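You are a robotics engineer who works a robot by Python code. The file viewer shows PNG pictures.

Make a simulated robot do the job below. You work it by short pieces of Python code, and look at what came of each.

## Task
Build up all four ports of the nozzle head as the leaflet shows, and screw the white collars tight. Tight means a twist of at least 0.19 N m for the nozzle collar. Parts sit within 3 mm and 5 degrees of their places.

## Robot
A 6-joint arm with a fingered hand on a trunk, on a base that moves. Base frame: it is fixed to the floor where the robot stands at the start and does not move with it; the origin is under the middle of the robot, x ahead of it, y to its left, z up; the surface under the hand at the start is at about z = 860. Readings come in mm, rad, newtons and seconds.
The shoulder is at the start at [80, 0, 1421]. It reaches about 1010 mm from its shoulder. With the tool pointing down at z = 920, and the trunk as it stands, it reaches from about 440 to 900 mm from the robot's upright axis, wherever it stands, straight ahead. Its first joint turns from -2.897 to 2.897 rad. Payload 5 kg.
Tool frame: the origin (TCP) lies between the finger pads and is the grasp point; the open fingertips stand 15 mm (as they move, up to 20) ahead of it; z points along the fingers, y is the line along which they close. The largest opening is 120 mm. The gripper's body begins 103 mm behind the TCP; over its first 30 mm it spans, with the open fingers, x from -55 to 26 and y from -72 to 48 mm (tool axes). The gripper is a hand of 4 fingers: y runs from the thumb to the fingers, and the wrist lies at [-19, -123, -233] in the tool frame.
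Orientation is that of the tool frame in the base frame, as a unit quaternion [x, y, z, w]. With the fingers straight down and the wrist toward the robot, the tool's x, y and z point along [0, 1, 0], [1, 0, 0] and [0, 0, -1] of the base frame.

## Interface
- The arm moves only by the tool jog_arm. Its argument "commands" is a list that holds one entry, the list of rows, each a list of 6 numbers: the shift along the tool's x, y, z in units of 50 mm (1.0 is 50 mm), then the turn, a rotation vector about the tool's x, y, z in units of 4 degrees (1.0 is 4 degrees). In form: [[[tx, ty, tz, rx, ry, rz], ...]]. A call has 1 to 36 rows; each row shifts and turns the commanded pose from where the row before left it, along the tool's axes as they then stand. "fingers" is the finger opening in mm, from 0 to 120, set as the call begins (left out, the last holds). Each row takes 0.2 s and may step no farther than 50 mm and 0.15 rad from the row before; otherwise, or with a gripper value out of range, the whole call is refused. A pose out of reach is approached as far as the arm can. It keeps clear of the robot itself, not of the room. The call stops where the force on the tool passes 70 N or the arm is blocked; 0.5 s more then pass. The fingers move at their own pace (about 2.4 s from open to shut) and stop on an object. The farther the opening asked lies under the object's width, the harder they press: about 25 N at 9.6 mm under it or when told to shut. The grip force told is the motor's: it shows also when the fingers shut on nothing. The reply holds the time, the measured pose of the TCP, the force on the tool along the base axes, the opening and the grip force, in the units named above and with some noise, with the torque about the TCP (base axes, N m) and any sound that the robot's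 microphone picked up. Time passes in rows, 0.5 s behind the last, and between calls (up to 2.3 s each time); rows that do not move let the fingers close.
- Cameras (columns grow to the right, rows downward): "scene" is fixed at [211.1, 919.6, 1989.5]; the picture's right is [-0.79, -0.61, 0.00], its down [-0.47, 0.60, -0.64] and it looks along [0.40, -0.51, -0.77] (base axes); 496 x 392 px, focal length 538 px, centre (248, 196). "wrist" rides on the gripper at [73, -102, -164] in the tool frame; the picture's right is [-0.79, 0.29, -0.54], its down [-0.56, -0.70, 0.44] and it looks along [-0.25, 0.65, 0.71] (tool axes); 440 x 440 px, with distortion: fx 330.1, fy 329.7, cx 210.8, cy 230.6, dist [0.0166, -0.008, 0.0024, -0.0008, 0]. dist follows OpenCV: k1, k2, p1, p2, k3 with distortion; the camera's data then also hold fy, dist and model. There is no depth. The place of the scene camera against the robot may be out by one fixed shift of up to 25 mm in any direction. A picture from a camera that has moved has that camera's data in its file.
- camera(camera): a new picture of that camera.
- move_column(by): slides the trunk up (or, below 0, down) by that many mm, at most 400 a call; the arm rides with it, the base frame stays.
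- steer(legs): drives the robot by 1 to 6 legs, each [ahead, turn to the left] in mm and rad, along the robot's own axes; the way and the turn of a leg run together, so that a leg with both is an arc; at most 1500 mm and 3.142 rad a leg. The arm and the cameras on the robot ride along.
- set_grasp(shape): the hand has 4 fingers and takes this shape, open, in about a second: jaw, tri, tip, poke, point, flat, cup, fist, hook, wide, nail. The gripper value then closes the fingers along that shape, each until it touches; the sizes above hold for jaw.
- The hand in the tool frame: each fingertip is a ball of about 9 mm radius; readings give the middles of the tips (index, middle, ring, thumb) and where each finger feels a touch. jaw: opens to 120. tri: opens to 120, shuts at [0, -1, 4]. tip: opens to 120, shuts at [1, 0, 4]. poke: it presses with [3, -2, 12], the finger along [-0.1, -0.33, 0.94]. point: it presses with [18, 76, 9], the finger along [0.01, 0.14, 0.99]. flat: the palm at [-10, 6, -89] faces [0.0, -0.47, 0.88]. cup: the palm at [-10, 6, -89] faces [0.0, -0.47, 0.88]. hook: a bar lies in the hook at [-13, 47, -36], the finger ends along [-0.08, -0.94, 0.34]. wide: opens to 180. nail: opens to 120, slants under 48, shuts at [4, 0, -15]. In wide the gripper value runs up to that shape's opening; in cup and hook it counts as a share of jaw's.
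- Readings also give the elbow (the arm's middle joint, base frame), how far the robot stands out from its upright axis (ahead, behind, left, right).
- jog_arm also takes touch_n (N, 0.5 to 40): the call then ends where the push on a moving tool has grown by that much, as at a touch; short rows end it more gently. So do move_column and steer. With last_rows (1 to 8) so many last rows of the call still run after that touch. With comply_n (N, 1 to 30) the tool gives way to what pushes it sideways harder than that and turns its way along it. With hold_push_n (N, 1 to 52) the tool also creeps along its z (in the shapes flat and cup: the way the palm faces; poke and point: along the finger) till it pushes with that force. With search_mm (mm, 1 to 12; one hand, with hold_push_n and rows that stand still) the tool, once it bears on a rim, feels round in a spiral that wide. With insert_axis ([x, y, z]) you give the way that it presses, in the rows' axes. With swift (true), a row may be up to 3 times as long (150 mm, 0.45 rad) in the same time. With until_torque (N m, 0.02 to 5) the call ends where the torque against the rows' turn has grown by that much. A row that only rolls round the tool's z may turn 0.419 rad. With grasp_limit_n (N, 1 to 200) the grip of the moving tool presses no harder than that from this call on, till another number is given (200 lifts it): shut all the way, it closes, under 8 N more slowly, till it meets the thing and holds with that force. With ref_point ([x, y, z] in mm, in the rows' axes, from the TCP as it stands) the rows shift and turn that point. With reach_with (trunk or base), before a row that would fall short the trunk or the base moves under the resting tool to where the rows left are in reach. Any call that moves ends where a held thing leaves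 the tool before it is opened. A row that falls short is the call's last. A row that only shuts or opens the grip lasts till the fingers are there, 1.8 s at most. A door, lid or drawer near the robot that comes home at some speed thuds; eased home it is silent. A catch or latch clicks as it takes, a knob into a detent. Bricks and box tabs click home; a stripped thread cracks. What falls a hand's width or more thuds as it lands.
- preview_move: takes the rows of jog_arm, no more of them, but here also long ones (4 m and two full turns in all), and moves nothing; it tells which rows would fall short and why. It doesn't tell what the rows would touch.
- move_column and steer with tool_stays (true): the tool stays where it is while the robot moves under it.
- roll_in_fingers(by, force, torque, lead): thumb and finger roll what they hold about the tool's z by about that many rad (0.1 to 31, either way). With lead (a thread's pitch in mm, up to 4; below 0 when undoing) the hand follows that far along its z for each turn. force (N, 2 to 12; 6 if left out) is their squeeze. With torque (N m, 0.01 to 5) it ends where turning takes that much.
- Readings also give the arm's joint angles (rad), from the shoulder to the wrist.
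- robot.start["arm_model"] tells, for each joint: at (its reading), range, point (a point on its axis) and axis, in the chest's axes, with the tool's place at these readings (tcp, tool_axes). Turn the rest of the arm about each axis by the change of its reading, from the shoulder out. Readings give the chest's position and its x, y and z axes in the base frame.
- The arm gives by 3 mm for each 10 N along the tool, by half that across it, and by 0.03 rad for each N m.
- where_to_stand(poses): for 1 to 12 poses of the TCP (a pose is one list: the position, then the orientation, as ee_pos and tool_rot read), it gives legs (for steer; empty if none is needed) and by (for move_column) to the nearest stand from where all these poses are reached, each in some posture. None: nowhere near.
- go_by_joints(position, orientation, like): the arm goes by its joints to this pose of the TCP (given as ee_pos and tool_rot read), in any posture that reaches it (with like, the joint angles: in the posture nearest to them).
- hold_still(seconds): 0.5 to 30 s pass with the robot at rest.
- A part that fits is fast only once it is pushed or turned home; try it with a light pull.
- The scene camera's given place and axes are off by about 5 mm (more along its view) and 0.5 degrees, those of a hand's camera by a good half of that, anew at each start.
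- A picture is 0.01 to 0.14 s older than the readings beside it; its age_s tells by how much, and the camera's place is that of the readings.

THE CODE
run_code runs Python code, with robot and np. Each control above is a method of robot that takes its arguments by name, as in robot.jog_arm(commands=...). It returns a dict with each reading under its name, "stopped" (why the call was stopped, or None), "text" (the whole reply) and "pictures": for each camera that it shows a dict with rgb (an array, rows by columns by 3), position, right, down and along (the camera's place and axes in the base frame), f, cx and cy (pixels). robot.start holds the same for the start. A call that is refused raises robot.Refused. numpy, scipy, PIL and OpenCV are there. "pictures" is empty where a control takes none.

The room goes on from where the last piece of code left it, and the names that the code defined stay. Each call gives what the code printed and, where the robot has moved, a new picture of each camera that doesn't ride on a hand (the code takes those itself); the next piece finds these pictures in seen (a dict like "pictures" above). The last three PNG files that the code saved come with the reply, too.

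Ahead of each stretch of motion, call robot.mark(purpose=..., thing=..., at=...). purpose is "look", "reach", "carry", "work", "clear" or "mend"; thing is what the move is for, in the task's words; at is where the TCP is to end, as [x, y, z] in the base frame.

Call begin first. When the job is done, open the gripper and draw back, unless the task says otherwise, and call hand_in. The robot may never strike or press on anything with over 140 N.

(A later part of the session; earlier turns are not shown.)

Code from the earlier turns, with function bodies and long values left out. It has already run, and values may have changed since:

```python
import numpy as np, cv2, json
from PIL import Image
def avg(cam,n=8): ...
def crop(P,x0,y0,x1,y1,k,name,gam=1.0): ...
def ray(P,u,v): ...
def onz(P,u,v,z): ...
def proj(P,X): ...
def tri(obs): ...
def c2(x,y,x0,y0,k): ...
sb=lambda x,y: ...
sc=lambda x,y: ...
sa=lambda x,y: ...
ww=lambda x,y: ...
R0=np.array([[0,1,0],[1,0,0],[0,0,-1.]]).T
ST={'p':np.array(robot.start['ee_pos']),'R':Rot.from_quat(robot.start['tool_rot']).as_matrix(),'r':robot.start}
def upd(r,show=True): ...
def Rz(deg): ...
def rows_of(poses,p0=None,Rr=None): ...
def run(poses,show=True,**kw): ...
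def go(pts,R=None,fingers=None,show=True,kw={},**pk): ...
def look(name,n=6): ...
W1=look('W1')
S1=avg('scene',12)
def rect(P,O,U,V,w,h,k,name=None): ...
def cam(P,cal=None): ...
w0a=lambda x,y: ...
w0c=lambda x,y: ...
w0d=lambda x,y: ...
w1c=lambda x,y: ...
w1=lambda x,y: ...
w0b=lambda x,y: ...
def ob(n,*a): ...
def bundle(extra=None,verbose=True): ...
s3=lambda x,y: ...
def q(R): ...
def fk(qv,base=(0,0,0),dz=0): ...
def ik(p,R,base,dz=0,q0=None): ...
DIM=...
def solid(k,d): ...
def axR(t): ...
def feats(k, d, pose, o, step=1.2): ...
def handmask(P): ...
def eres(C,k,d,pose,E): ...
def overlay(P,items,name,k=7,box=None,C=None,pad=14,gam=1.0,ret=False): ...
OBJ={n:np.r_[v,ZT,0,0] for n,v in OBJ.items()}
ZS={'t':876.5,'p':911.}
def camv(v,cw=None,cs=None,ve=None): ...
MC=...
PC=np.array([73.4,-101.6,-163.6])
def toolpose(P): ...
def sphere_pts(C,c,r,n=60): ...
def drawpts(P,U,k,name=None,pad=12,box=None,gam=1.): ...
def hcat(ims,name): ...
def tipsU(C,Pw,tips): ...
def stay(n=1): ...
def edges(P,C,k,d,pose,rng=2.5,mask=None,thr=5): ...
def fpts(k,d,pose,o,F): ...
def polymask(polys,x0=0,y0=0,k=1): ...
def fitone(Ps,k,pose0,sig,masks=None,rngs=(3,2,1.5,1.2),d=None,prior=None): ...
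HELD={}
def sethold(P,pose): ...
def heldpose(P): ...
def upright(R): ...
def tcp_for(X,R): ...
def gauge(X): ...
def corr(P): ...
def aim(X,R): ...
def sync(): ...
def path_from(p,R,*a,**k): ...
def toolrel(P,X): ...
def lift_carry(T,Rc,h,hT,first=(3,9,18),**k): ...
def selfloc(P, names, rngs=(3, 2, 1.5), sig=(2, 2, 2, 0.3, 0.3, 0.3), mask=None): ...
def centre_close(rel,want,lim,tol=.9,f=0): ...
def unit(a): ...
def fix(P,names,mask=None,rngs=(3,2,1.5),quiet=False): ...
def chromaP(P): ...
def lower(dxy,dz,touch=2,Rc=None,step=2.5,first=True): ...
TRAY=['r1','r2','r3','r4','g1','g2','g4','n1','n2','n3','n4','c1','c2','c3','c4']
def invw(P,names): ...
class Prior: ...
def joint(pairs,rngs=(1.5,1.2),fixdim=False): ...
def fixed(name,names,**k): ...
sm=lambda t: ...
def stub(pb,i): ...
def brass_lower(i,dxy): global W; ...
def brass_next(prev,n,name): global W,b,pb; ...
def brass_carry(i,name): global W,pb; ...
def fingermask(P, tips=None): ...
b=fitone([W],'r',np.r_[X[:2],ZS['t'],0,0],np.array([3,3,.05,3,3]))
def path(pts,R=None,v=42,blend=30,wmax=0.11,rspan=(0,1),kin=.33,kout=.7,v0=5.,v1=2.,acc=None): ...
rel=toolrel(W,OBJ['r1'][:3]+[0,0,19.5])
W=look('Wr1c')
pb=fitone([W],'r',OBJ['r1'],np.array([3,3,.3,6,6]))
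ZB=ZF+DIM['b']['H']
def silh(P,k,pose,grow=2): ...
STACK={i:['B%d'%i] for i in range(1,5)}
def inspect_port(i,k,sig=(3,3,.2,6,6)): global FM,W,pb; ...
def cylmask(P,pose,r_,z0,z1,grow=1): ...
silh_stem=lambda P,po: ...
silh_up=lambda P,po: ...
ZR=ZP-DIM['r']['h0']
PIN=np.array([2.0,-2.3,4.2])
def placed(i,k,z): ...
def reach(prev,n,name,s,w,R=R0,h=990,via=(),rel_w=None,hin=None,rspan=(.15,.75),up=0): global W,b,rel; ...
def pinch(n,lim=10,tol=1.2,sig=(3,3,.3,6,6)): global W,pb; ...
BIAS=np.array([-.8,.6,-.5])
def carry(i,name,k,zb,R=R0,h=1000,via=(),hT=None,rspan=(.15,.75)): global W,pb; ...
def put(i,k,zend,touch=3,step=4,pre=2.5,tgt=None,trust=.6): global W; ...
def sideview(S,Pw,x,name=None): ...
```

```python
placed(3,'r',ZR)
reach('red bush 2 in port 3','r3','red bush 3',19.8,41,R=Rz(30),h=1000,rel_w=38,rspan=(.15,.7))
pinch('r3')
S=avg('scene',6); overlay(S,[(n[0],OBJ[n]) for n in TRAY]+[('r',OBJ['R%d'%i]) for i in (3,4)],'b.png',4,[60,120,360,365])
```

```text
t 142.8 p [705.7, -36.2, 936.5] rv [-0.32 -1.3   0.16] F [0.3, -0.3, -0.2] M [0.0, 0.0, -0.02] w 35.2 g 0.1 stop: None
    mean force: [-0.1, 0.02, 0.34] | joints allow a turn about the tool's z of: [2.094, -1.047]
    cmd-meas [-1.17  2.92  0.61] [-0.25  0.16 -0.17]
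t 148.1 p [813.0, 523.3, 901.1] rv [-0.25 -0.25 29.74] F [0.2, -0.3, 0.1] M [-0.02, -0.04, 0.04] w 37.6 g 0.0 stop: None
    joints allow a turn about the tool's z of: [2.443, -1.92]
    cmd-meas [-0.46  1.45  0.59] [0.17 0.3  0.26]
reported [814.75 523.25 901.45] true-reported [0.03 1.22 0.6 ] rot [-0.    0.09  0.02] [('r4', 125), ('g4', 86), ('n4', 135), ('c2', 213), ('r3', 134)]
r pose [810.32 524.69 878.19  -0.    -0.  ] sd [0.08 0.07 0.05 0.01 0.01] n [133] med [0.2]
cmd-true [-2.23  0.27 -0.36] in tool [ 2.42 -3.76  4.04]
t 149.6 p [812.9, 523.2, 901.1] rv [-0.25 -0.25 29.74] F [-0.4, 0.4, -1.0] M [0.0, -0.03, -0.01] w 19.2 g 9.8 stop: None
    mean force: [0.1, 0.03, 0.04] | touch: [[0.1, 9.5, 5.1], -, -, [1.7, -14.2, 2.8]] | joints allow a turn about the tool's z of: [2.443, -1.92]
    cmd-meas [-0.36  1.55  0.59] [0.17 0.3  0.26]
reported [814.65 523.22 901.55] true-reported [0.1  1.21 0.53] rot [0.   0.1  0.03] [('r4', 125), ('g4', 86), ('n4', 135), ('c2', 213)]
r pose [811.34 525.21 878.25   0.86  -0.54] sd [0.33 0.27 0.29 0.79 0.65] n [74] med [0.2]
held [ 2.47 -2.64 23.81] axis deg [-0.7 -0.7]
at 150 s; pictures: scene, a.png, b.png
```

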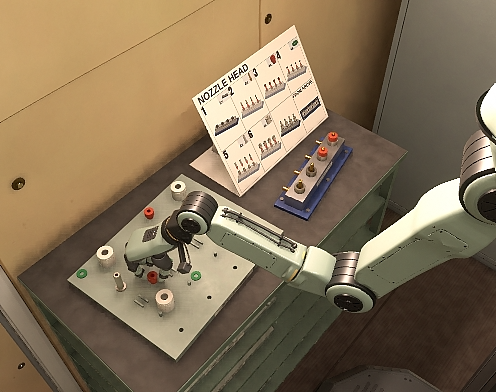

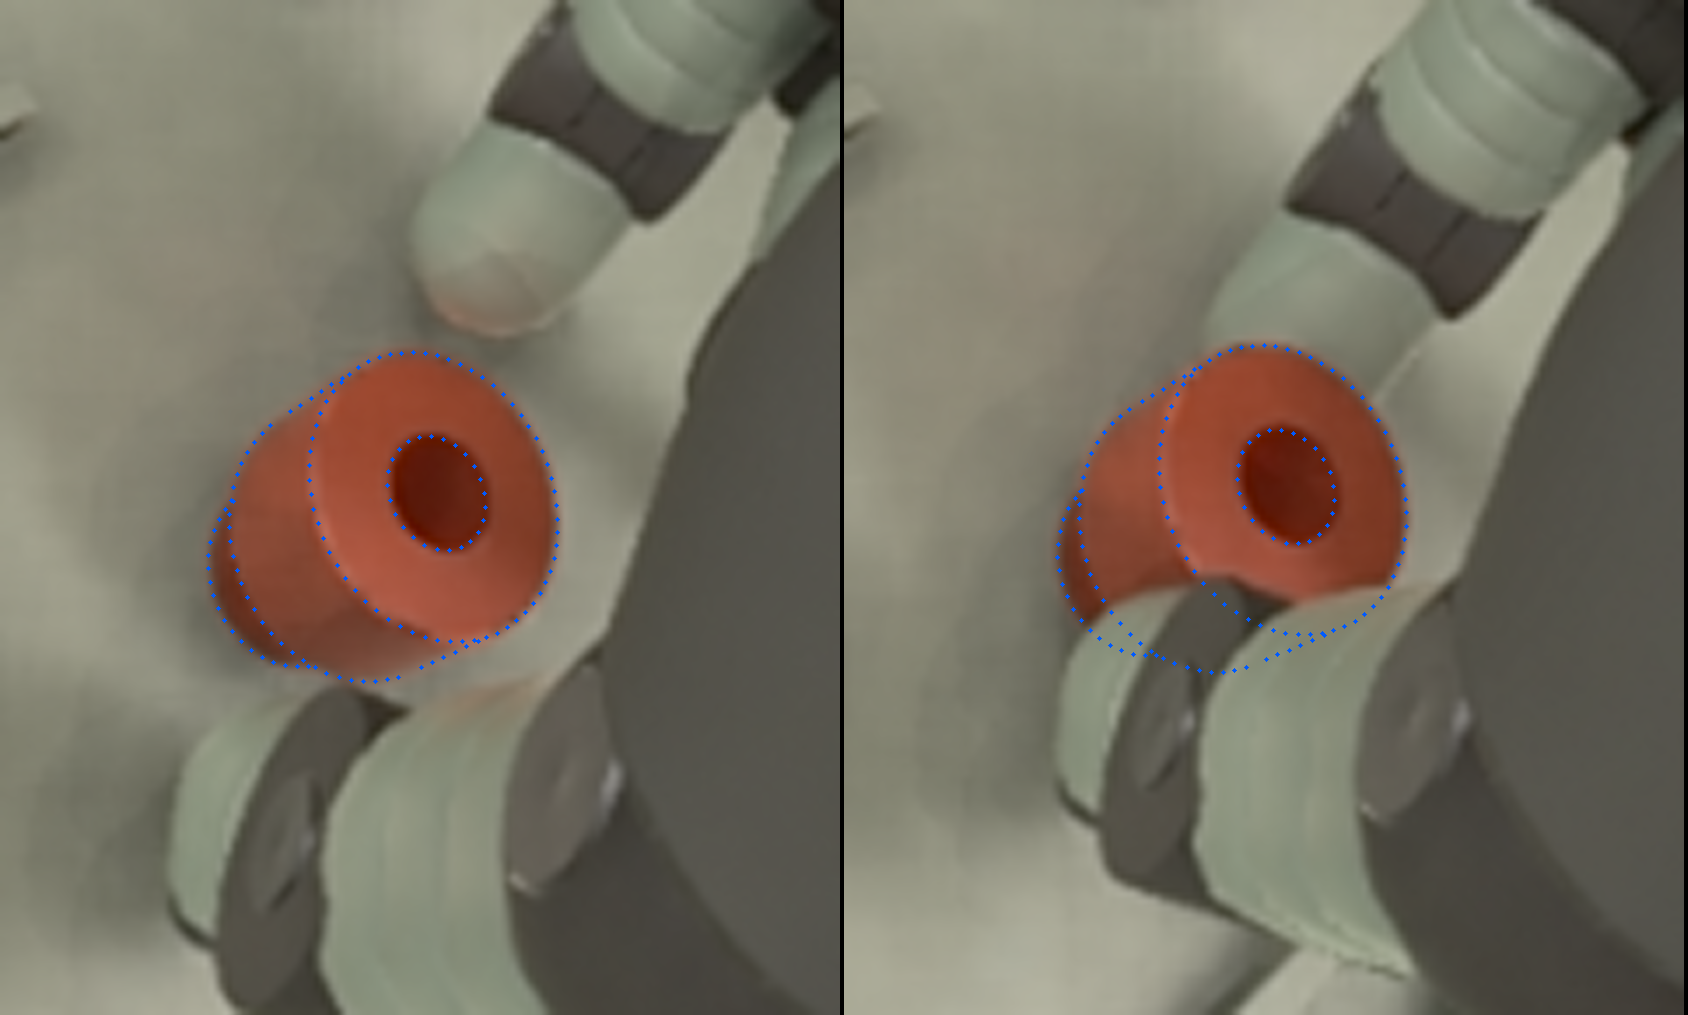

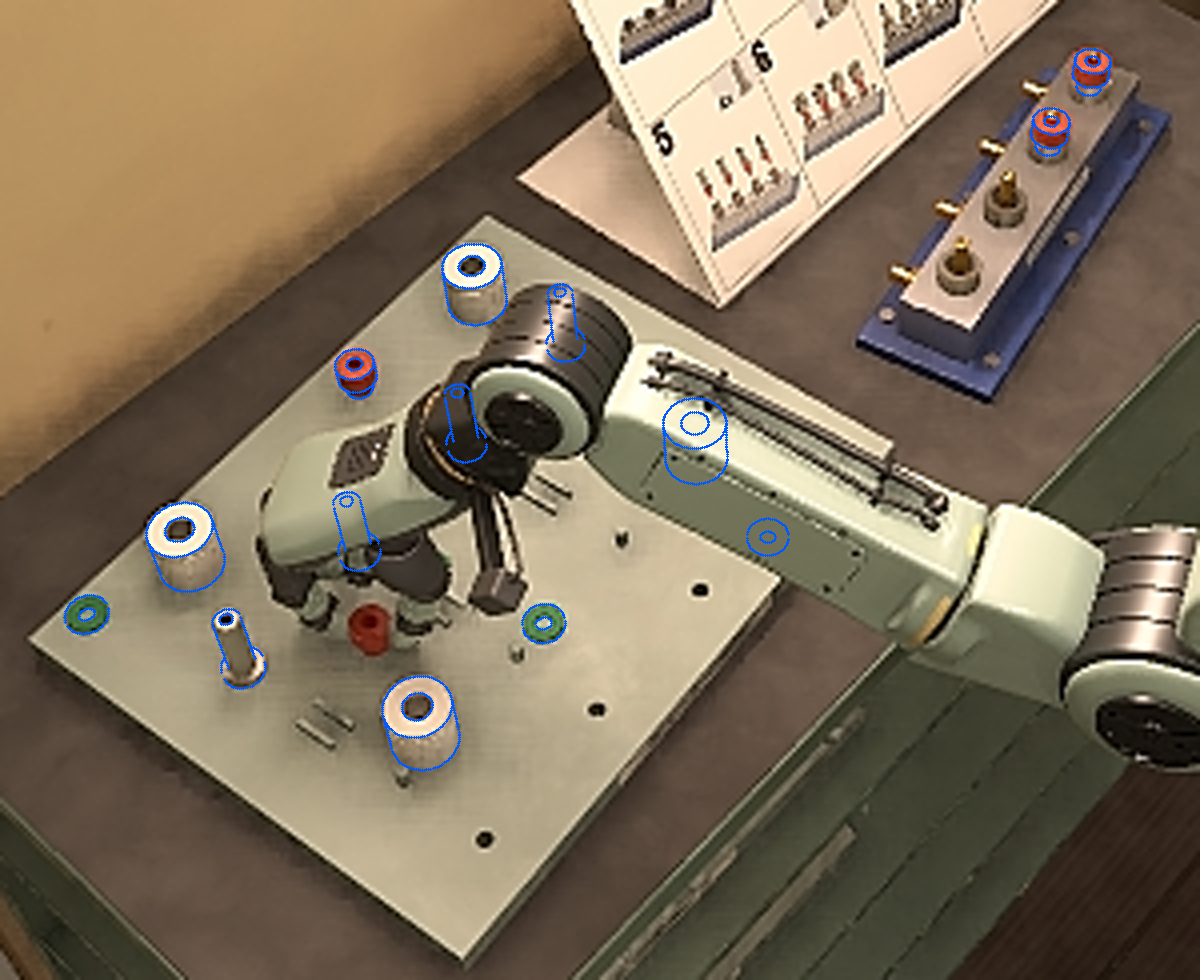

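```python
HELD['a']=unit(HELD['a']+[0,0,-1])
carry(2,'red bush 3','r',ZB+5)
import shutil; shutil.copy('a.png','b.png')
if np.linalg.norm(pb[:2]-OBJ['p2'][:2])<2.2 and np.linalg.norm(pb[3:])<3: r=put(2,'r',ZR-.6)
```

```text
t 154.4 p [696.4, 30.6, 973.1] rv [-0.32  0.16 -0.16] F [-0.9, -0.4, -0.6] M [-0.02, 0.0, 0.01] w 19.2 g 10.4 stop: None
    touch: [[0.3, 10.0, 4.9], -, -, [1.9, -14.2, 2.7]] | joints allow a turn about the tool's z of: [1.745, -0.873]
    cmd-meas [-0.64  3.02  1.38] [-0.03  0.19  0.16]
reported [696.36  32.63 975.  ] true-reported [-0.39 -1.04 -0.36] rot [-0.02 -0.    0.03] [('p1', 132), ('p2', 108), ('c3', 58)]
r pose [693.63  33.91 950.85   0.73  -0.58] sd [0.36 0.19 0.2  0.55 0.84] n [65] med [0.22]
held [ 2.47 -2.31 23.78] axis deg [-1.08 -0.65]
off [-0.15 -1.43] cmd-true [-0.21  2.02 -0.16]
dxy [-0.2   0.57]
t 157.8 p [695.9, 33.3, 937.3] rv [-0.32  0.16 -0.16] F [1.9, -1.5, 0.1] M [-0.01, 0.01, -0.01] w 19.2 g 10.4 stop: None
    touch: [[0.1, 9.9, 4.9], -, -, [2.1, -14.2, 2.9]] | joints allow a turn about the tool's z of: [1.92, -1.047]
    cmd-meas [-0.34  0.89 -0.08] [-0.03  0.19  0.16]
reported [695.06  34.84 936.8 ] true-reported [ 0.56 -1.31  1.22] rot [-0.31 -0.33 -0.3 ] [('p1', 136), ('p2', 23)]
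r pose [694.39  37.43 914.23   3.63  -2.19] sd [0.45 0.26 0.2  0.71 1.05] n [57] med [0.4]
held [ 4.17 -1.37 23.75] axis deg [-4.23 -1.94]
off [0.61 2.09] cmd-true [-0.08  0.69 -0.8 ]
at 158 s; pictures: scene, b.png, a.png
```

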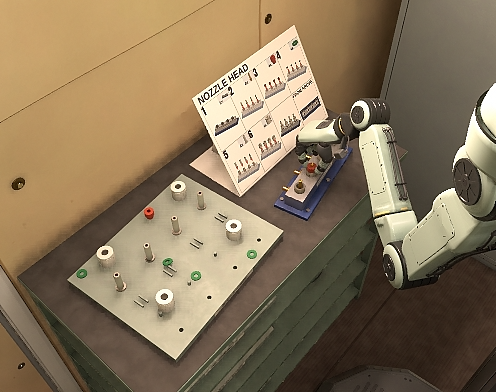

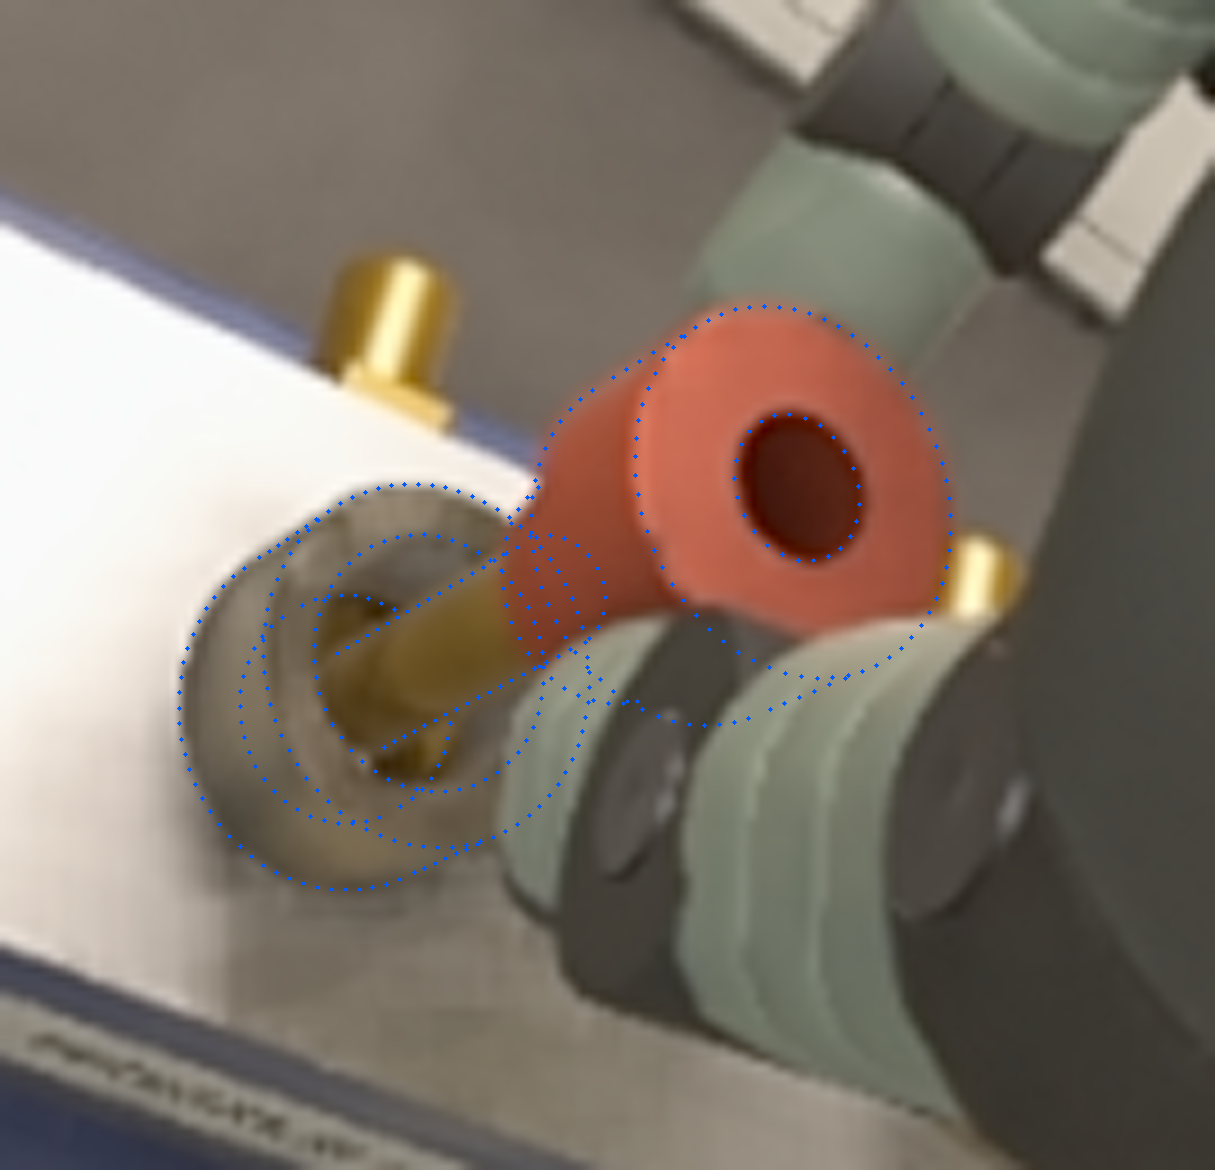

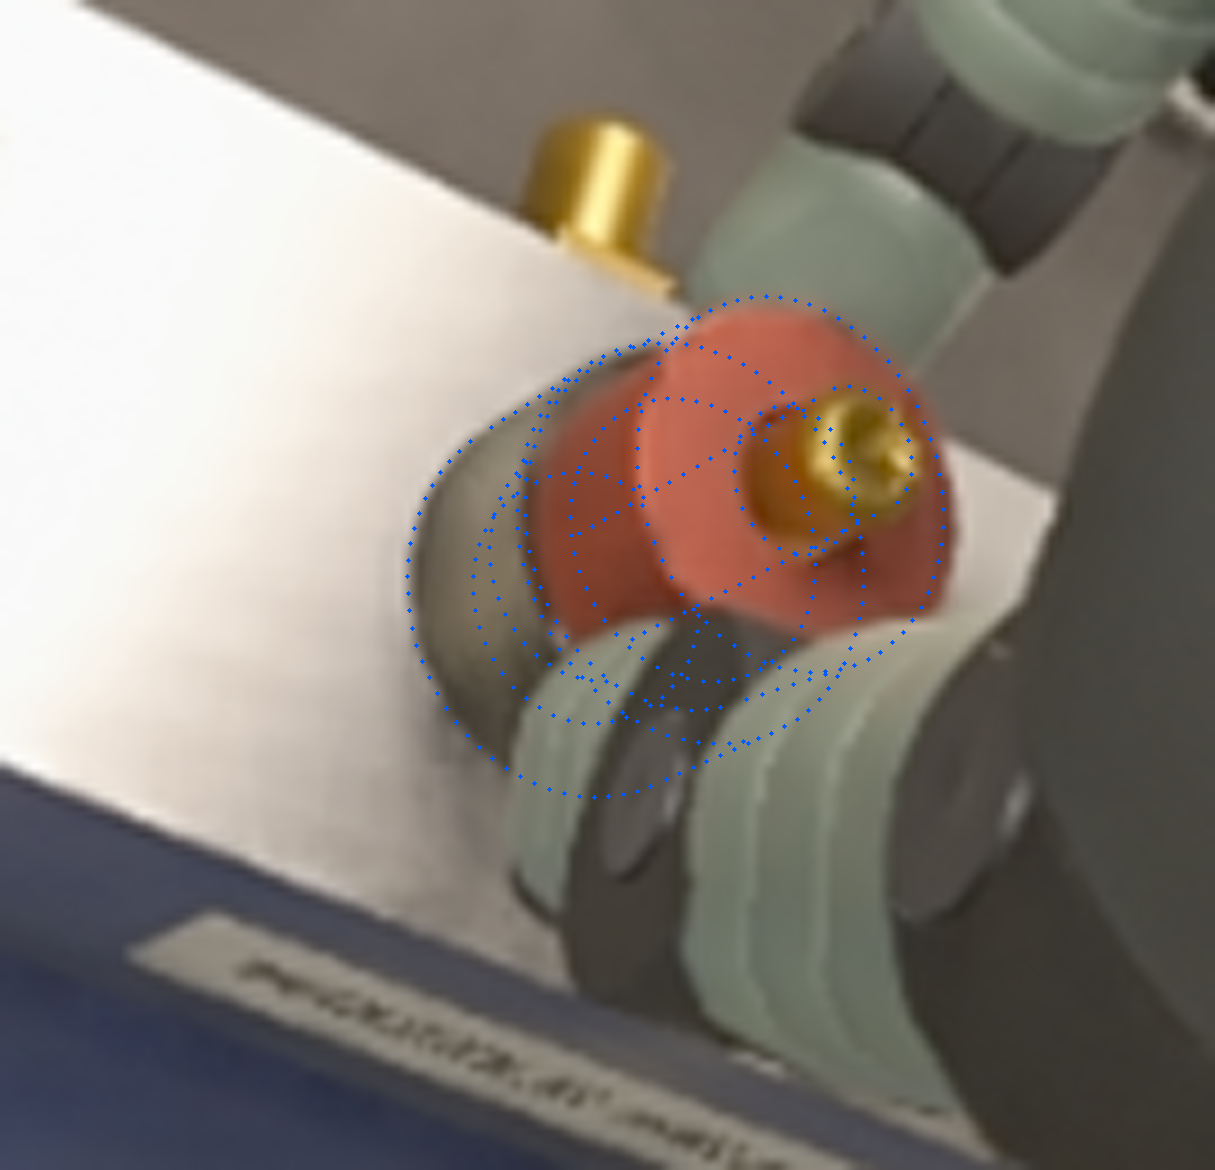

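```python
placed(2,'r',ZR)
reach('red bush 3 in port 2','r4','red bush 4',19.8,42,h=1000,rel_w=38,via=[[790,270,1000]])
pinch('r4')
```

```text
t 159.5 p [695.6, 33.6, 937.1] rv [-0.32  0.16 -0.16] F [0.2, 0.0, -0.1] M [-0.02, 0.05, -0.01] w 38.0 g 0.0 stop: None
    mean force: [0.27, -0.37, 0.07] | joints allow a turn about the tool's z of: [1.92, -1.047]
    cmd-meas [-0.04  0.59  0.12] [-0.03  0.19  0.16]
t 164.4 p [956.2, 388.8, 903.0] rv [ 0.   -0.16  0.  ] F [0.8, -0.1, 0.5] M [-0.02, 0.02, 0.0] w 40.5 g 0.0 stop: None
    joints allow a turn about the tool's z of: [1.222, -1.222]
    cmd-meas [-0.53  2.02 -1.31] [0.   0.16 0.  ]
reported [957.81 389.86 903.08] true-reported [-1.05 -0.74 -0.28] rot [-0.07  0.24 -0.2 ] [('c3', 170), ('r4', 142)]
r pose [954.14 392.22 878.19  -0.    -0.  ] sd [0.08 0.07 0.05 0.01 0.01] n [141] med [0.2]
cmd-true [-1.07  1.7  -1.11] in tool [ 3.1  -2.62  4.81]
t 165.7 p [956.3, 388.7, 903.1] rv [ 0.16 -0.16  0.  ] F [-0.3, -0.2, -0.4] M [-0.01, 0.0, 0.02] w 18.7 g 9.4 stop: None
    mean force: [0.06, -0.04, 0.04] | touch: [[1.1, 9.9, 5.0], -, -, [2.1, -13.6, 3.7]] | joints allow a turn about the tool's z of: [1.222, -1.222]
    cmd-meas [-0.63  2.12 -1.41] [-0.16  0.16  0.  ]
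reported [957.81 389.87 903.17] true-reported [-1.25 -0.4  -0.07] rot [-0.08  0.24 -0.17] [('c3', 174)]
r pose [953.9  392.72 878.26  -0.36  -1.34] sd [0.38 0.23 0.29 0.63 0.89] n [74] med [0.19]
held [ 3.26 -2.67 24.84] axis deg [ 0.32 -1.29]
at 166 s; pictures: scene, a.png
```

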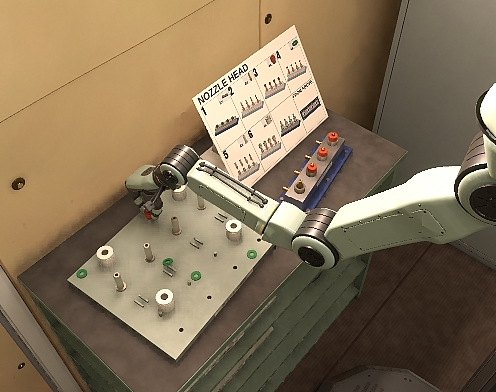

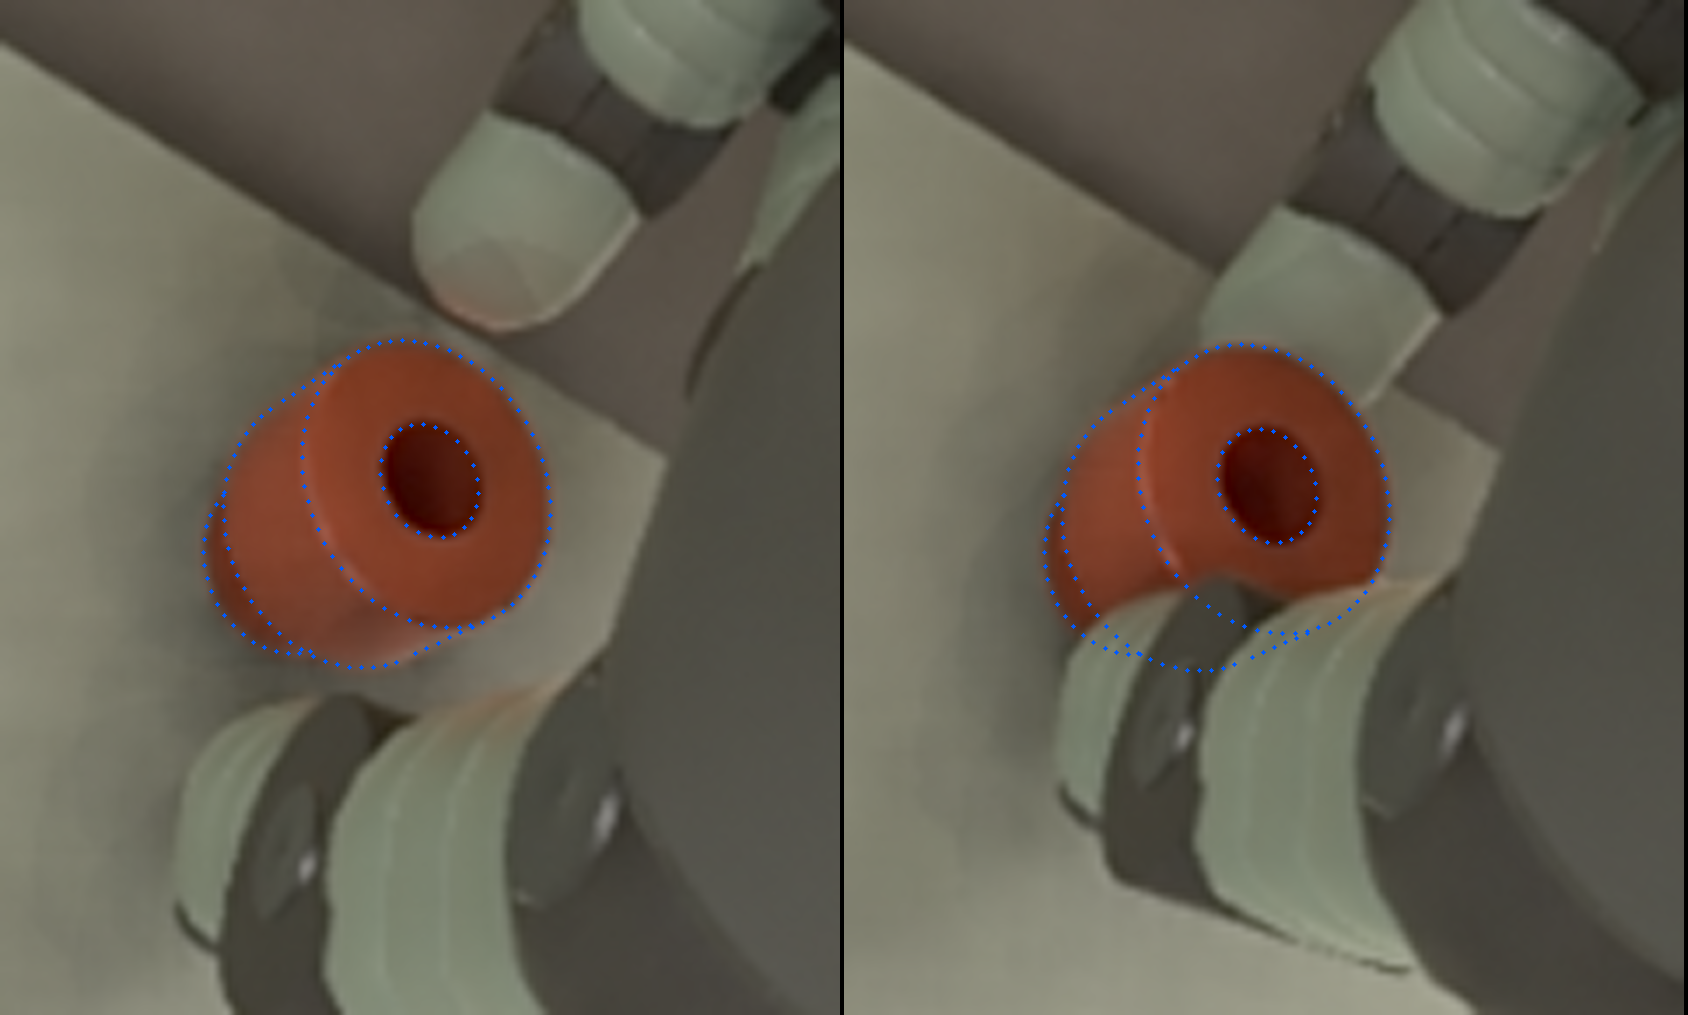

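```python
HELD['a']=unit(HELD['a']+[0,0,-1]); BIAS=np.array([-.7,1.0,-.5])
carry(1,'red bush 4','r',ZB+5,via=[[790,270,1002]])
shutil.copy('a.png','b.png')
if np.linalg.norm(pb[:2]-OBJ['p1'][:2])<2.2 and np.linalg.norm(pb[3:])<3: r=put(1,'r',ZR-.6)
```

```text
t 170.1 p [687.2, 99.4, 975.3] rv [ 0.08  0.41 -0.16] F [-0.1, 0.2, -0.3] M [0.0, 0.0, 0.0] w 18.5 g 10.4 stop: None
    touch: [[0.8, 10.3, 5.3], -, -, [1.4, -13.0, 3.1]] | joints allow a turn about the tool's z of: [1.571, -0.698]
    cmd-meas [-0.31  0.92  0.17] [0.08 0.24 0.16]
reported [686.94  99.09 975.5 ] true-reported [ 0.05 -0.46  0.28] rot [-0.08  0.03  0.11] [('p1', 111), ('n1', 138), ('c3', 220)]
r pose [684.3  101.96 950.98   0.55   0.77] sd [0.34 0.2  0.2  0.55 0.82] n [68] med [0.19]
held [ 3.32 -2.55 24.81] axis deg [-0.5   0.43]
off [-0.35 -0.69] cmd-true [-0.1   1.7  -0.31]
dxy [-0.01  0.27]
t 173.4 p [687.6, 98.0, 938.7] rv [ 0.08  0.41 -0.16] F [0.3, -0.8, -0.2] M [-0.02, 0.01, -0.02] w 18.0 g 10.2 stop: None
    touch: [[0.5, 9.5, 5.1], -, -, [0.9, -13.1, 2.5]] | joints allow a turn about the tool's z of: [1.745, -0.873]
    cmd-meas [-0.72  2.59 -0.53] [0.08 0.24 0.16]
reported [686.57  99.36 938.85] true-reported [ 0.04 -0.16  0.1 ] rot [-0.02 -0.05  0.06] [('p1', 27), ('n1', 109), ('c3', 97)]
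r pose [686.82 103.22 914.17   2.01  -5.26] sd [0.44 0.32 0.2  0.86 1.03] n [63] med [0.38]
held [ 3.98  0.31 24.79] axis deg [-1.91 -5.49]
off [2.18 0.57] cmd-true [ 0.27  1.39 -0.78]
at 173 s; pictures: scene, b.png, a.png
```

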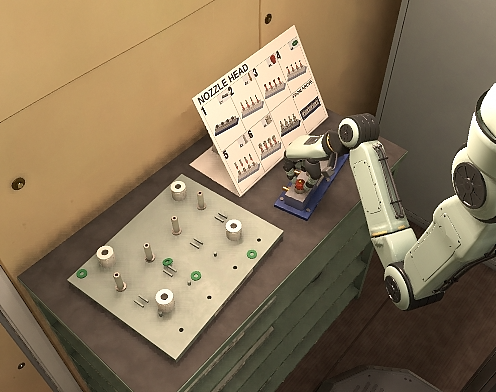

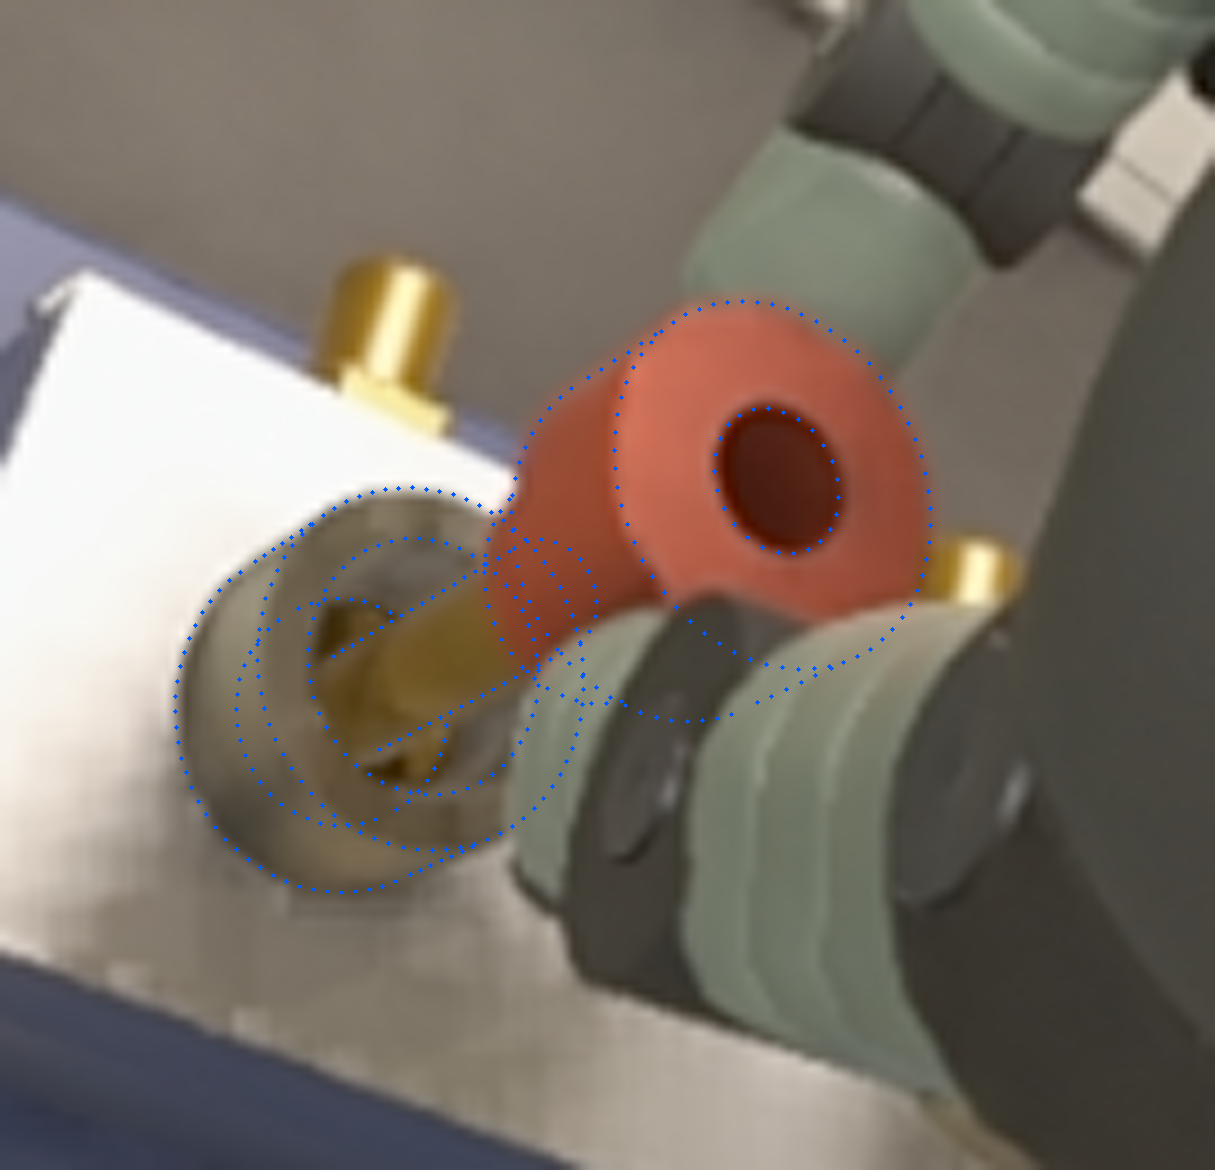

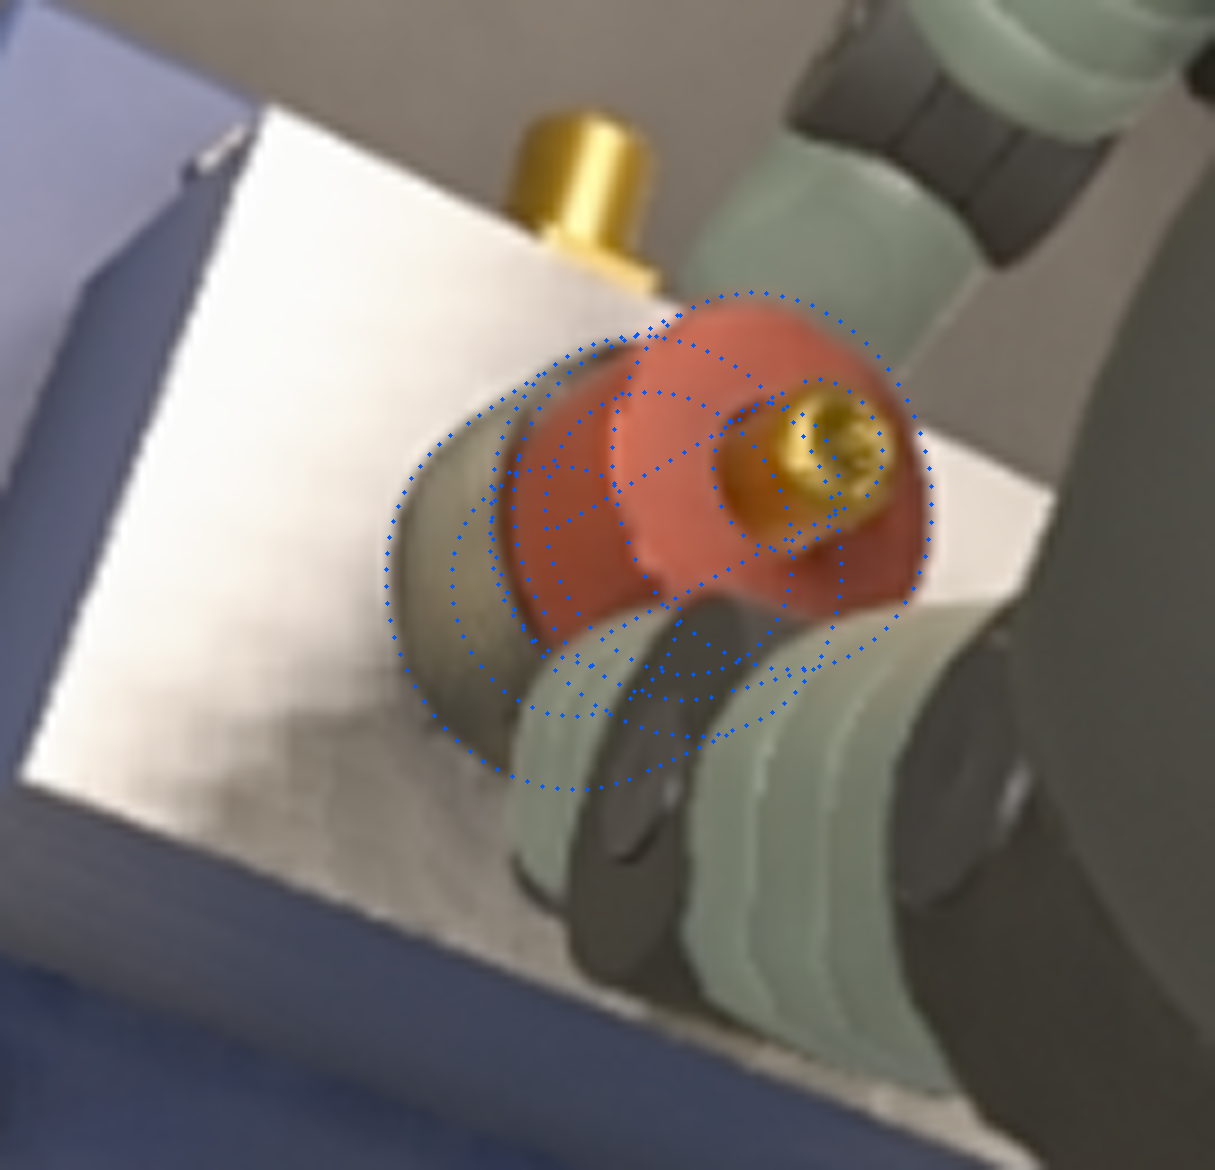

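```python
placed(1,'r',ZR)
robot.mark(purpose='clear',thing='red bush 4 in port 1',at=(ST['cp']+[0,0,45]).tolist())
r=upd(robot.set_grasp(shape='nail')); print(r['fingertips'])
G=np.r_[OBJ['g1'][:2]+[1,-3],ZS['t']+28]
robot.mark(purpose='reach',thing='green washer 1',at=(G-[0,0,20]).tolist())
p=ST['cp'].copy()
r=go([p+[0,0,45],np.r_[G[:2],970],G+BIAS],R0,fingers=36,blend=35); print(r['text'])
W=look('Wg1a'); W['mask']=fingermask(W); fix(W,invw(W,TRAY))
print(toolpose(W)[0],toolrel(W,OBJ['g1'][:3]))
drawpts(W,np.r_[tipsU(cam(W),W,[r['fingertips'][0],r['fingertips'][3]]),proj(cam(W),fpts('g',DIM['g'],OBJ['g1'],cam(W)['position'],feats('g',DIM['g'],OBJ['g1'],cam(W)['position']))[0])],7,'a.png',box=[130,200,300,390],gam=.7)
S=avg('scene',8); Image.fromarray(sideview(S,W,0)).save('b.png')
```

```text
t 174.3 p [687.6, 98.1, 938.7] rv [ 0.08  0.41 -0.16] F [-0.4, -0.3, 0.5] M [0.01, 0.01, 0.01] w 110.9 g 0.0 stop: None
[[0.6, 64.3, 3.9], [-10.8, -5.1, -57.3], [-33.4, -7.3, -66.7], [0.0, -64.1, 4.2]]
t 178.0 p [673.1, 320.0, 907.6] rv [ 0.16 -0.16 -0.16] F [-0.2, 0.2, 0.8] M [-0.01, 0.01, -0.01] w 36.2 g 0.1 stop: None
    joints allow a turn about the tool's z of: [1.222, -1.396]
    cmd-meas [ 0.24  1.16 -1.91] [-0.16  0.16  0.16]
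clock: 178.0
ee_pos: [673.1, 320.0, 907.6]
tool_rot: [0.708, 0.706, 0.002, 0.0]
contact_force: [-0.2, 0.2, 0.8]
moment: [-0.01, 0.01, -0.01]
width: 36.2
gripper_force: 0.1
shape: nail
fingertips: [[2.8, 26.8, -15.2], [-11.6, -4.4, -55.9], [-33.6, -8.4, -65.6], [3.2, -27.5, -16.3]]
joint angles: [-0.028, -0.134, 0.0, 2.201, -0.026, -1.421, 0.04]
elbow: [231.8, 288.3, 1014.2]
joints allow a turn about the tool's z of: [1.222, -1.396]
trunk travel left (down, up): [-700.0, 140.0]
robot x, y, heading: [170.0, 286.3, 0.017]
stands out: [581.0, 296.0, 338.0, 338.0]
chest position: [168.5, 286.6, 1420.5]
chest axes: [[0.9999, 0.0147, 0.0001], [-0.0147, 0.9999, 0.0], [-0.0001, 0.0, 1.0]]
reported [673.42 320.79 906.3 ] true-reported [-0.42 -1.27  0.53] rot [-0.02 -0.03 -0.06] [('g1', 74), ('g2', 89), ('n2', 141), ('n3', 83), ('c3', 223)]
[672.99 319.52 906.84] [ 3.66  0.   28.65]
at 178 s; pictures: scene, a.png, b.png
```

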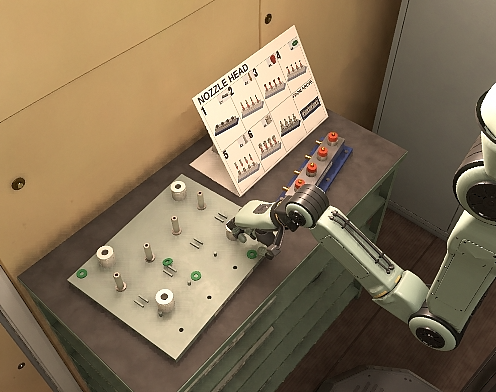

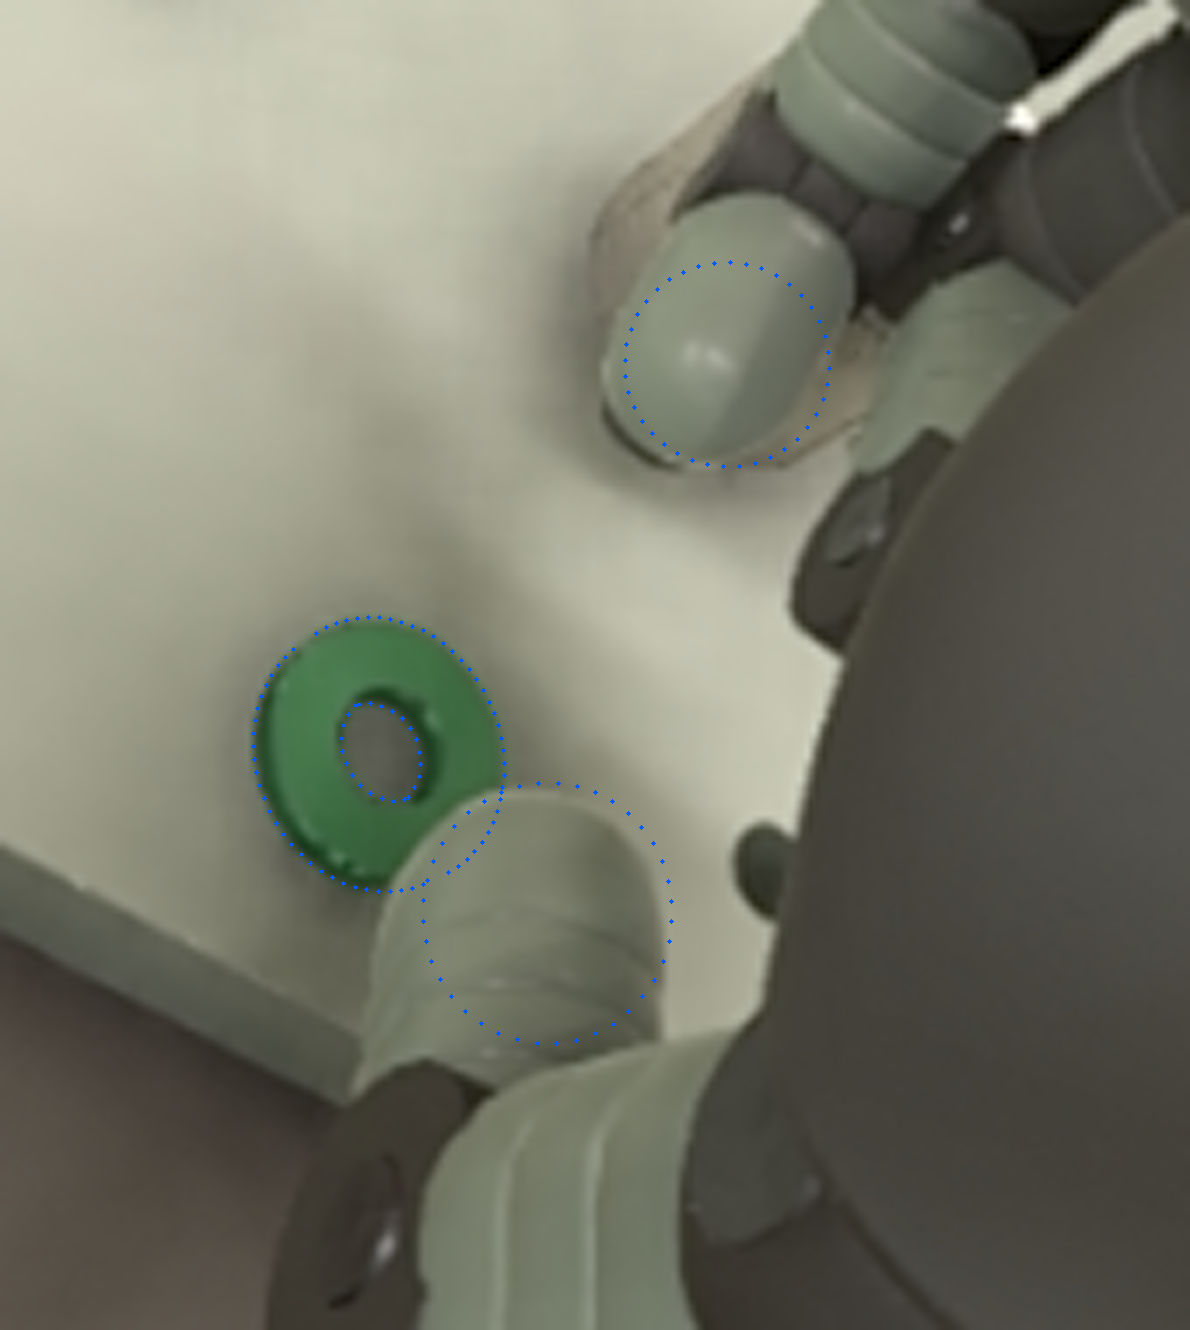

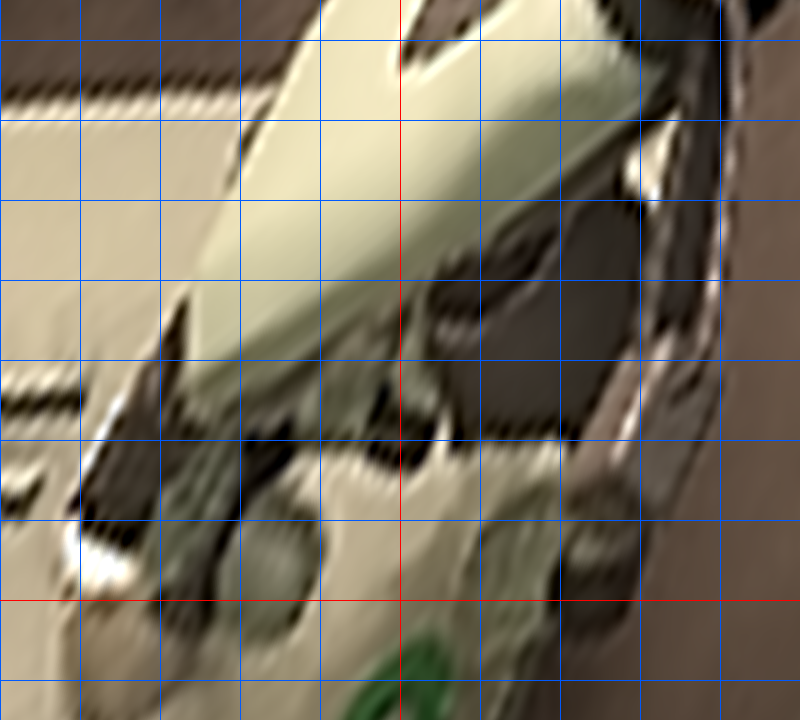

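```python
NPIN=np.array([4.4,-.8,-6.7])
Rw=Rz(-50); G=OBJ['g1'][:3]-Rw@NPIN+[0,0,7]
p=ST['cp'].copy(); B=np.array([.2,1.4,-.6])
poses=[]
for t,dz in zip([0,.06,.17,.29,.41,.53,.65,.77,.88,.96,1],[5,10,13,14,14,14,14,13,10,4,-3]):
    poses.append((np.r_[p[:2]+(G[:2]+B[:2]-p[:2])*t,p[2]+dz],Rz(-50*t)))
poses+=path_from(poses[-1][0],Rw,[G+B],v0=8)
r=run(poses)
def nailmask(P):
    tips=P['tips']; C0={'position':PC,'right':MC[:,0],'down':MC[:,1],'along':MC[:,2],**{k:P[k] for k in('f','fy','cx','cy','dist')}}
    di=(proj(C0,tips[0])-proj(C0,[2.8,26.8,-15.2]))[0]*7; dt=(proj(C0,tips[3])-proj(C0,[3.2,-27.5,-16.3]))[0]*7
    I=lambda x,y,f=1:np.array([x,y])+f*di; T=lambda x,y,f=1:np.array([x,y])+f*dt
    idx=[I(600,380),I(605,435),I(660,472),I(730,468),I(830,380),(880,330),(860,470),(790,590),(830,660),(1300,400),(1300,-400),(1000,-300),I(770,60,.5),I(660,220,.8)]
    th=[T(345,1090),T(375,900),T(430,820),T(500,783),T(570,785),T(630,830),T(665,920),T(670,1030),(760,1000),(800,750),(900,500),(1300,200),(2200,300),(2200,1700),(260,1700),T(260,1300,.7)]
    m=polymask([idx,th],130,200,7); h=handmask({'dist':0,'rgb':P['rgb']}); h[:,:262]=False
    return cv2.dilate((m|h).astype(np.uint8),np.ones((3,3),np.uint8))>0
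W=look('Wg1b'); W['mask']=nailmask(W); fix(W,invw(W,TRAY+['p1']),rngs=(4,3,2,1.5))
print(toolpose(W)[0],toolrel(W,OBJ['g1'][:3]),ST['cp']-toolpose(W)[0],r['fingertips'])
overlay(W,[(n[0],OBJ[n]) for n in ['g1','c1','n1']],'a.png',3,[0,0,440,440],gam=.7)
overlay(W,[('g',OBJ['g1'])],'b.png',8,[150,220,290,370],gam=.7)
```

```text
t 181.4 p [670.6, 319.5, 878.4] rv [  0.25  -0.42 -50.12] F [-0.8, 0.1, -0.2] M [-0.01, -0.01, -0.04] w 36.2 g 0.1 stop: None
    joints allow a turn about the tool's z of: [0.524, -2.443]
    cmd-meas [-0.21  1.62 -0.51] [-0.05  0.47  0.12]
reported [671.64 320.14 877.74] true-reported [-2.16 -0.91  0.28] rot [ 0.04  0.01 -0.  ] [('g1', 78), ('n1', 92), ('c1', 226)]
[669.48 319.23 878.02] [ 5.26 -0.72 -0.15] [ 0.91  1.89 -0.13] [[2.8, 26.8, -15.2], [-11.6, -4.4, -55.9], [-33.6, -8.4, -65.6], [3.2, -27.5, -16.3]]
at 181 s; pictures: scene, a.png, b.png
```

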